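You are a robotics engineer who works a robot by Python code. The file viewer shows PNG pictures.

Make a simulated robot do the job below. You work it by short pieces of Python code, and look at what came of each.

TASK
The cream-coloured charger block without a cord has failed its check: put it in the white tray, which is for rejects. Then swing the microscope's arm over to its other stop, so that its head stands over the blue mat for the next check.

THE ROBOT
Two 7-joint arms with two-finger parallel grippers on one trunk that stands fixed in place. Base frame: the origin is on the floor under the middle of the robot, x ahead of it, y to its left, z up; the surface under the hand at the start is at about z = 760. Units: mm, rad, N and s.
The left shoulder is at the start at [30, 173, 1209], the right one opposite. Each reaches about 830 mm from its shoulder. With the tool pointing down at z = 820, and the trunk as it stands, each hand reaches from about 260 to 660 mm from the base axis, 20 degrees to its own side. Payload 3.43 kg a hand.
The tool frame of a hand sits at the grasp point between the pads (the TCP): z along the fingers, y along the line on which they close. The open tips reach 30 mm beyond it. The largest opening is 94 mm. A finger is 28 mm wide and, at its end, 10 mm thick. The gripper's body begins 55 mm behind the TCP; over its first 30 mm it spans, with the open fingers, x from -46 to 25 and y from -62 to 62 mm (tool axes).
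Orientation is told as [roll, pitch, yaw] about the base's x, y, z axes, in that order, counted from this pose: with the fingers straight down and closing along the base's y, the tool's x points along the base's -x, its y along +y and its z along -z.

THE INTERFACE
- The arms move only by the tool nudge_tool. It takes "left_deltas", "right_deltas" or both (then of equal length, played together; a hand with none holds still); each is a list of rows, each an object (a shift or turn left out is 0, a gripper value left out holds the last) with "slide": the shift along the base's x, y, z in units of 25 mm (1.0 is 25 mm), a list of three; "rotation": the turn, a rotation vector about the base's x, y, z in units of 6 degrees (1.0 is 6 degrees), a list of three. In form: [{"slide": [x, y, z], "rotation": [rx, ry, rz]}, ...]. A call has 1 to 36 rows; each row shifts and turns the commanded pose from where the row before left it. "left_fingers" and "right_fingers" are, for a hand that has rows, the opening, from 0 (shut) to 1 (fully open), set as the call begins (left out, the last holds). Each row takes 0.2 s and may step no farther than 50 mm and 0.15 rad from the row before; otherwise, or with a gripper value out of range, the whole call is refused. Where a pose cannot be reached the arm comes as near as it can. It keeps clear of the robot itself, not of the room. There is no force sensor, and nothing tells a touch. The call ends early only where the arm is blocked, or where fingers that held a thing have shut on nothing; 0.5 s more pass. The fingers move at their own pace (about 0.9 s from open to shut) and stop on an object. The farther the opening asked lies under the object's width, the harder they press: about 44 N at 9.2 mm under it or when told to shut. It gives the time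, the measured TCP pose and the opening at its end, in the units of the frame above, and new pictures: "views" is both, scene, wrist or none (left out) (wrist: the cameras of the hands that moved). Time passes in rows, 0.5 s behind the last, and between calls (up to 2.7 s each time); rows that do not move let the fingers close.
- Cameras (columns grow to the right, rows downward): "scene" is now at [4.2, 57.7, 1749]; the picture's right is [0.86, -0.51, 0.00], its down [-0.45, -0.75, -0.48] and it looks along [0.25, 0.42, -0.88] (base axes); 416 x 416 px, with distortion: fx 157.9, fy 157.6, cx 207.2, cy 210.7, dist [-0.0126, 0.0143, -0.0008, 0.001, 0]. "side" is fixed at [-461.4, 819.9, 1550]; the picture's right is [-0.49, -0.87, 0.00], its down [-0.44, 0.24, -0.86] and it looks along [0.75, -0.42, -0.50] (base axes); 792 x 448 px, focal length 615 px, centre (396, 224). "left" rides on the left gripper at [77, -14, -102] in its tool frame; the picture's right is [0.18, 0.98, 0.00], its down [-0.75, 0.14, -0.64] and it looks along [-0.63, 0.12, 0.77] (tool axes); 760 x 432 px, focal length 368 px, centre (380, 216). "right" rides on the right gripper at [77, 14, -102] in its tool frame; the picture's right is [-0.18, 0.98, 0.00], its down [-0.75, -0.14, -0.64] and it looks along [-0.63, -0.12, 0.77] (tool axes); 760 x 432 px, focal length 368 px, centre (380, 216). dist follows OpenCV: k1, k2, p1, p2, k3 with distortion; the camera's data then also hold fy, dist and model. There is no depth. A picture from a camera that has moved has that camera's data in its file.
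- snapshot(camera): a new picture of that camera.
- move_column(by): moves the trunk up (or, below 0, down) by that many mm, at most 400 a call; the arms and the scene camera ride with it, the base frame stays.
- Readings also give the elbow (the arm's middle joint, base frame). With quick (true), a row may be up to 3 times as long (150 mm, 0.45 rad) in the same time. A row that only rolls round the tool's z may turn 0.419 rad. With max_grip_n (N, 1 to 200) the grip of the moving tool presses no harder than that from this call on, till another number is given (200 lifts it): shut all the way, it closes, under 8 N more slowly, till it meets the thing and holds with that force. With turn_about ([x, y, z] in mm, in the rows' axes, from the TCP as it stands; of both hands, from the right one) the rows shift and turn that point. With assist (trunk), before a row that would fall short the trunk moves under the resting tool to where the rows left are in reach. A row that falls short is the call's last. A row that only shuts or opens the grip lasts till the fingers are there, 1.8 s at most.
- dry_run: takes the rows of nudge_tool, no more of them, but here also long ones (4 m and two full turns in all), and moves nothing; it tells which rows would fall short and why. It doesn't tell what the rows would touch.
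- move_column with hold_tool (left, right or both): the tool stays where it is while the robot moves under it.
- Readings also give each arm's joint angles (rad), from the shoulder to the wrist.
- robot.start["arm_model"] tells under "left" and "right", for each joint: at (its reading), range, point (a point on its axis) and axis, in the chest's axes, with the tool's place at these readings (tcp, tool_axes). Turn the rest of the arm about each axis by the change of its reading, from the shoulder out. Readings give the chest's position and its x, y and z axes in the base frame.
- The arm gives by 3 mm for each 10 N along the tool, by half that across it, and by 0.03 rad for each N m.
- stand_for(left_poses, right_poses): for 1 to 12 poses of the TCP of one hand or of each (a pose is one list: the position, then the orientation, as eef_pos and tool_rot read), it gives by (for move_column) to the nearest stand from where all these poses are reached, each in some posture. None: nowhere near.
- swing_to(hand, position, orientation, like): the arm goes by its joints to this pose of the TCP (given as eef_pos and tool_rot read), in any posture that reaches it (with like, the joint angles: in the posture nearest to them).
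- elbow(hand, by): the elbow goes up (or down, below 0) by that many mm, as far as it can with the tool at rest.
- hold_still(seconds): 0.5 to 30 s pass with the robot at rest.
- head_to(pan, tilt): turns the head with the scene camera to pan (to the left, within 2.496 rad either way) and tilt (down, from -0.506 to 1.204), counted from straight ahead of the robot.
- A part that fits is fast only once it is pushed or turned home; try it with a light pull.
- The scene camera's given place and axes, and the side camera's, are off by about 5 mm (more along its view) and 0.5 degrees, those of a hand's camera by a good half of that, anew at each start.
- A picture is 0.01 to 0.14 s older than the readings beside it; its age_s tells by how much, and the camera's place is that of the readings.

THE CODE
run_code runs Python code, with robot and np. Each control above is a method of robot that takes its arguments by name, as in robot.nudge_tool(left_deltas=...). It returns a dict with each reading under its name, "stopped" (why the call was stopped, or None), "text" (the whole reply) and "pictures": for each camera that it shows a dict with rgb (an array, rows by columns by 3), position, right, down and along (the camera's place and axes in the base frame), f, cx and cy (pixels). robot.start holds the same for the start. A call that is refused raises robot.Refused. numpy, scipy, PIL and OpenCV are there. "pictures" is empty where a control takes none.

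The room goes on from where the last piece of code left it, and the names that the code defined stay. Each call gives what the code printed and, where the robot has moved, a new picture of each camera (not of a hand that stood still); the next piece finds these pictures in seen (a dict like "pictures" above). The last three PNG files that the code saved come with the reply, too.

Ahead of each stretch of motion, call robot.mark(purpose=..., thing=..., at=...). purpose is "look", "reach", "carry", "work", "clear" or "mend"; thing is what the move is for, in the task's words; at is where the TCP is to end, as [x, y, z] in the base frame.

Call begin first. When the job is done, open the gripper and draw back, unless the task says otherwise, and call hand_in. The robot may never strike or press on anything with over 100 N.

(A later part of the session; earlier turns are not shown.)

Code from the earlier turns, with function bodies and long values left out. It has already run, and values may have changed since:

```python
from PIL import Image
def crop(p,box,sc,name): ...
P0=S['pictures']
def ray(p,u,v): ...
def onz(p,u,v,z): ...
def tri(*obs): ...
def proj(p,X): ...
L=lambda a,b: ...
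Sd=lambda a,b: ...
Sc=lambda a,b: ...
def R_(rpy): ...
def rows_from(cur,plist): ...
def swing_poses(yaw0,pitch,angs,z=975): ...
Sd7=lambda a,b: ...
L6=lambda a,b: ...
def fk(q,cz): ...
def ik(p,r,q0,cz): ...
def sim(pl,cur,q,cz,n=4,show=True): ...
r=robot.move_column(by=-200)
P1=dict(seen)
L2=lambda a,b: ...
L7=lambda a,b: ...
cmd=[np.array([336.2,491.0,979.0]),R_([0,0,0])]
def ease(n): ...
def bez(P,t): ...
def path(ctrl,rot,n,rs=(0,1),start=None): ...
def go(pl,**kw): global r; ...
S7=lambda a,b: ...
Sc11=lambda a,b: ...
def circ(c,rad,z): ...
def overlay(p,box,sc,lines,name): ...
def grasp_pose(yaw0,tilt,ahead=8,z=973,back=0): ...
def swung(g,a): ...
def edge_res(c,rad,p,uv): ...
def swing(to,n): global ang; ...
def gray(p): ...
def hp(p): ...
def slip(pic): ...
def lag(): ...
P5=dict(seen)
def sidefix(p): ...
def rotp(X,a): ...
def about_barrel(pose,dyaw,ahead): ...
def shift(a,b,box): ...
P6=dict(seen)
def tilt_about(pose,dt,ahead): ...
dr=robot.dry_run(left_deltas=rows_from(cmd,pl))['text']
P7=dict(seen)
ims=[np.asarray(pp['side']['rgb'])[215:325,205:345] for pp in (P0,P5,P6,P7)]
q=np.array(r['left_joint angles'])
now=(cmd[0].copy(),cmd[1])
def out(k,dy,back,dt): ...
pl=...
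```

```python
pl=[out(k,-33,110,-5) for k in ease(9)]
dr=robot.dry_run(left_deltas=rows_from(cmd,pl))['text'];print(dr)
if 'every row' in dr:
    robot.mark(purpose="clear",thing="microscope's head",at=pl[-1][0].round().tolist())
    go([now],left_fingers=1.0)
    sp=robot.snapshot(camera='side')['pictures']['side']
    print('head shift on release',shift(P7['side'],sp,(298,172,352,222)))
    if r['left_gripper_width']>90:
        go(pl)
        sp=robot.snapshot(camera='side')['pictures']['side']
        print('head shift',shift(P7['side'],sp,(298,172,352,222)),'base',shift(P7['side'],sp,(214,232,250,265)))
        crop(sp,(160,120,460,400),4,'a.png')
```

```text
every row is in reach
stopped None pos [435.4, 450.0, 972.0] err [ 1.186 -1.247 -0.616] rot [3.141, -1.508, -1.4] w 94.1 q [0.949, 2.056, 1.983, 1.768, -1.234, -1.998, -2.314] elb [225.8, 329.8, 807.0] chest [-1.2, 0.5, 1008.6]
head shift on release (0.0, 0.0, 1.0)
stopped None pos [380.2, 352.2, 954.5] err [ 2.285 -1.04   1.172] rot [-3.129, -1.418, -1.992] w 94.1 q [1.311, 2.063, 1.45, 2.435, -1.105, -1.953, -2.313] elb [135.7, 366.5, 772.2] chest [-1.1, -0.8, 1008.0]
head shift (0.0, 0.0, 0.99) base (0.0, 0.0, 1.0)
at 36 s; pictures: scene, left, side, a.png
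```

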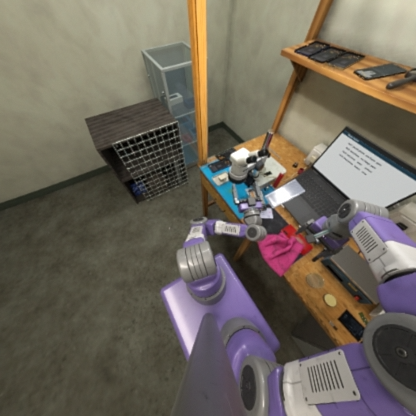

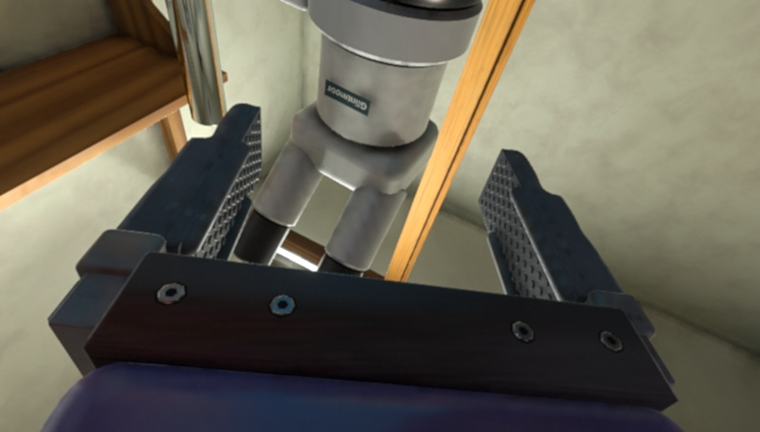

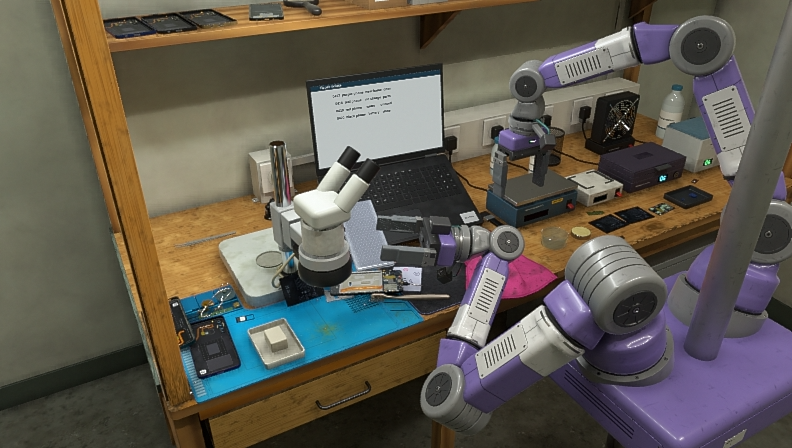

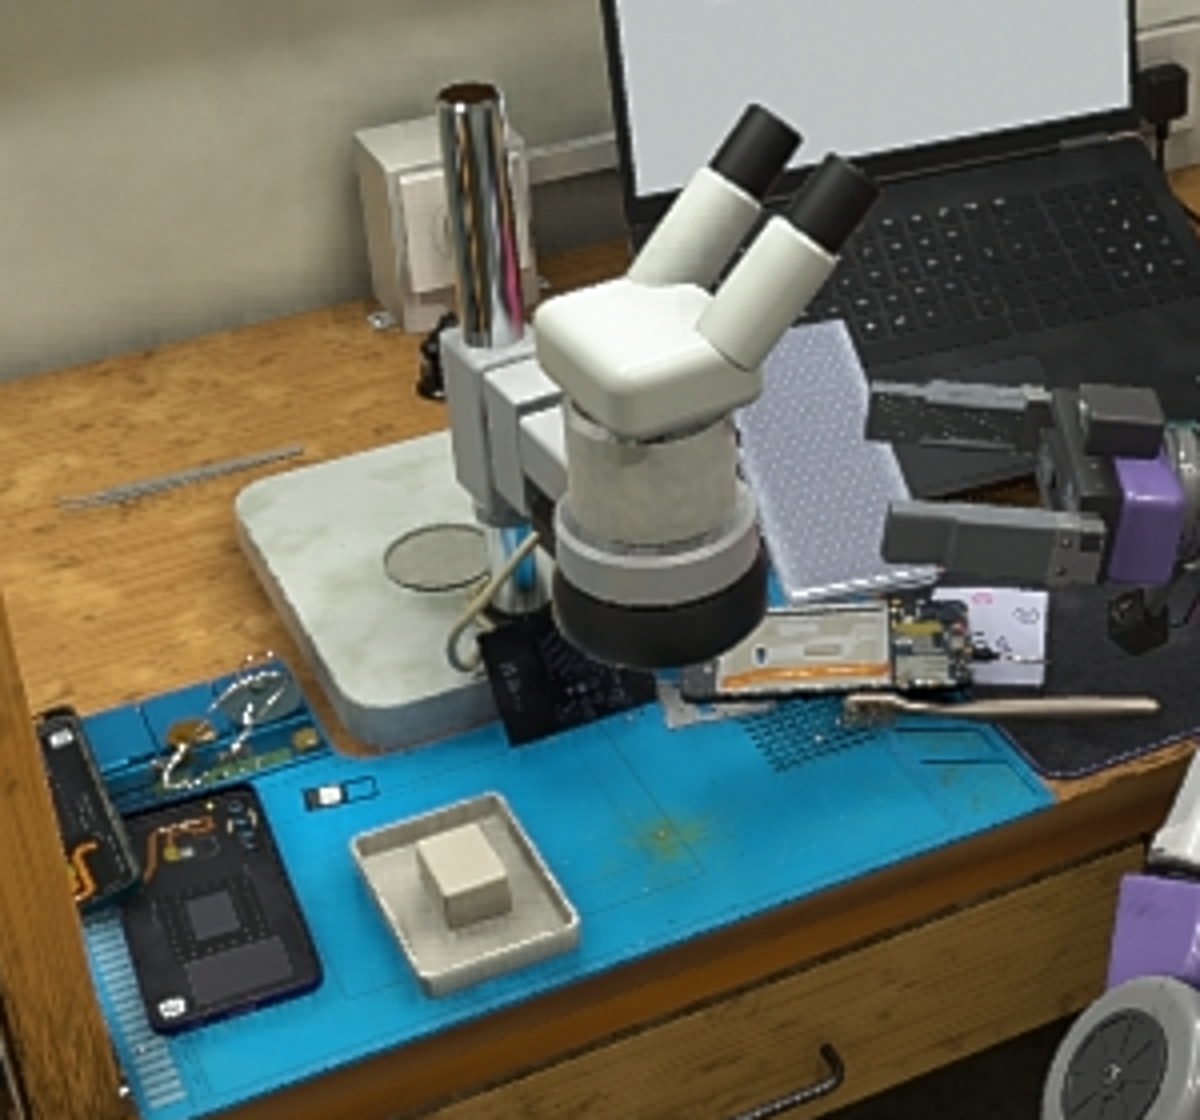

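```python
ims=[np.asarray(pp['scene']['rgb'])[110:230,200:320] for pp in (P1,seen)]
Image.fromarray(np.hstack(ims).astype(np.uint8)).resize((1680,840),Image.BICUBIC).save('a.png')
```

```text
at 36 s; pictures: a.png
```

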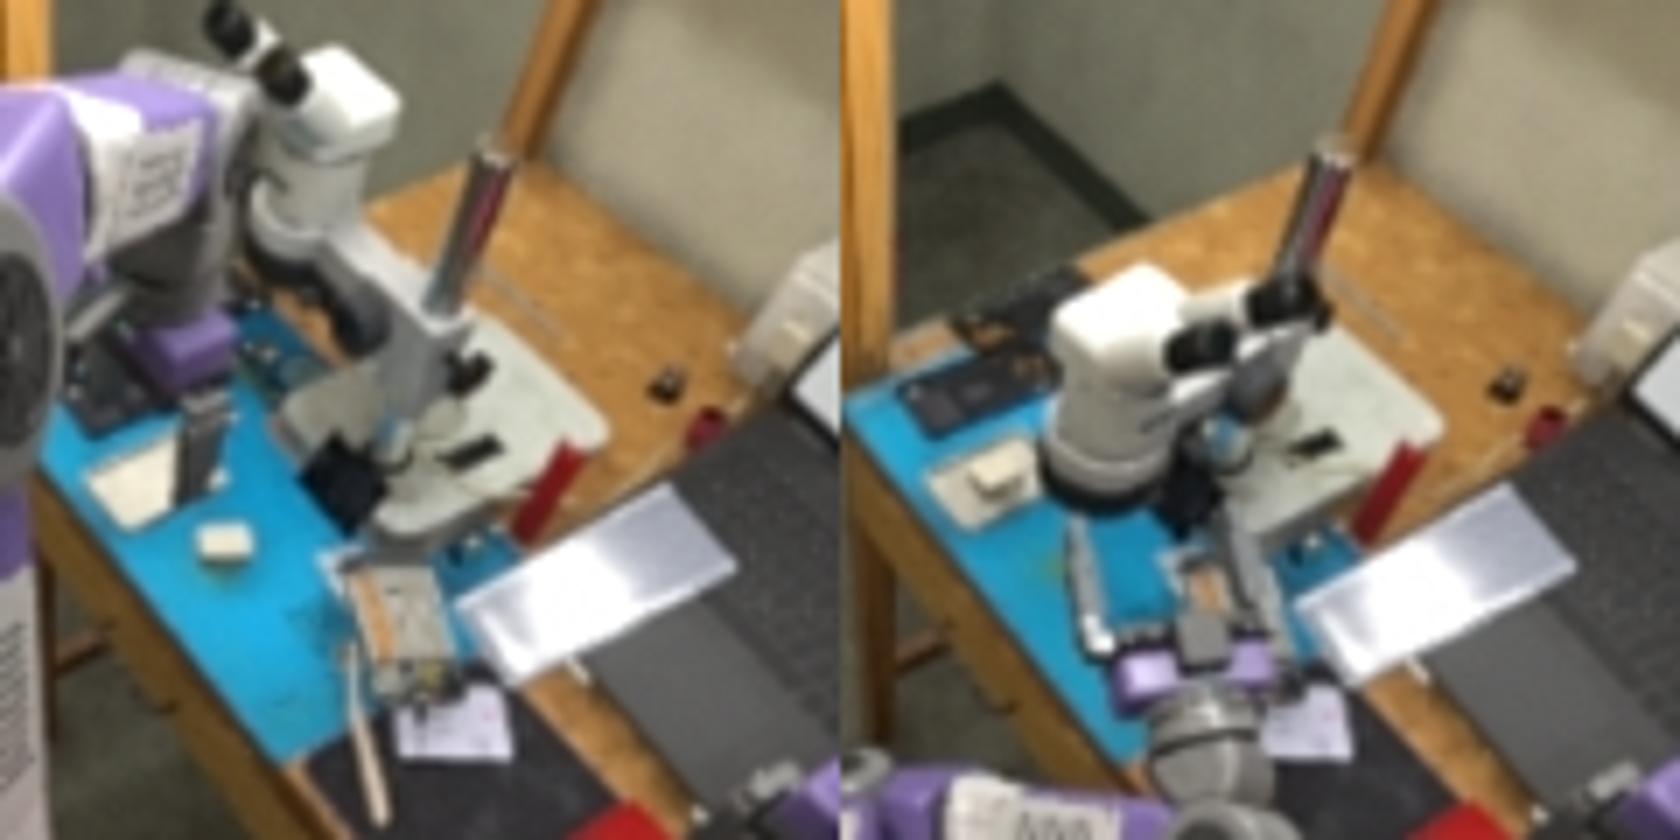

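Request:
hand_in()

```text
Handed in.
```

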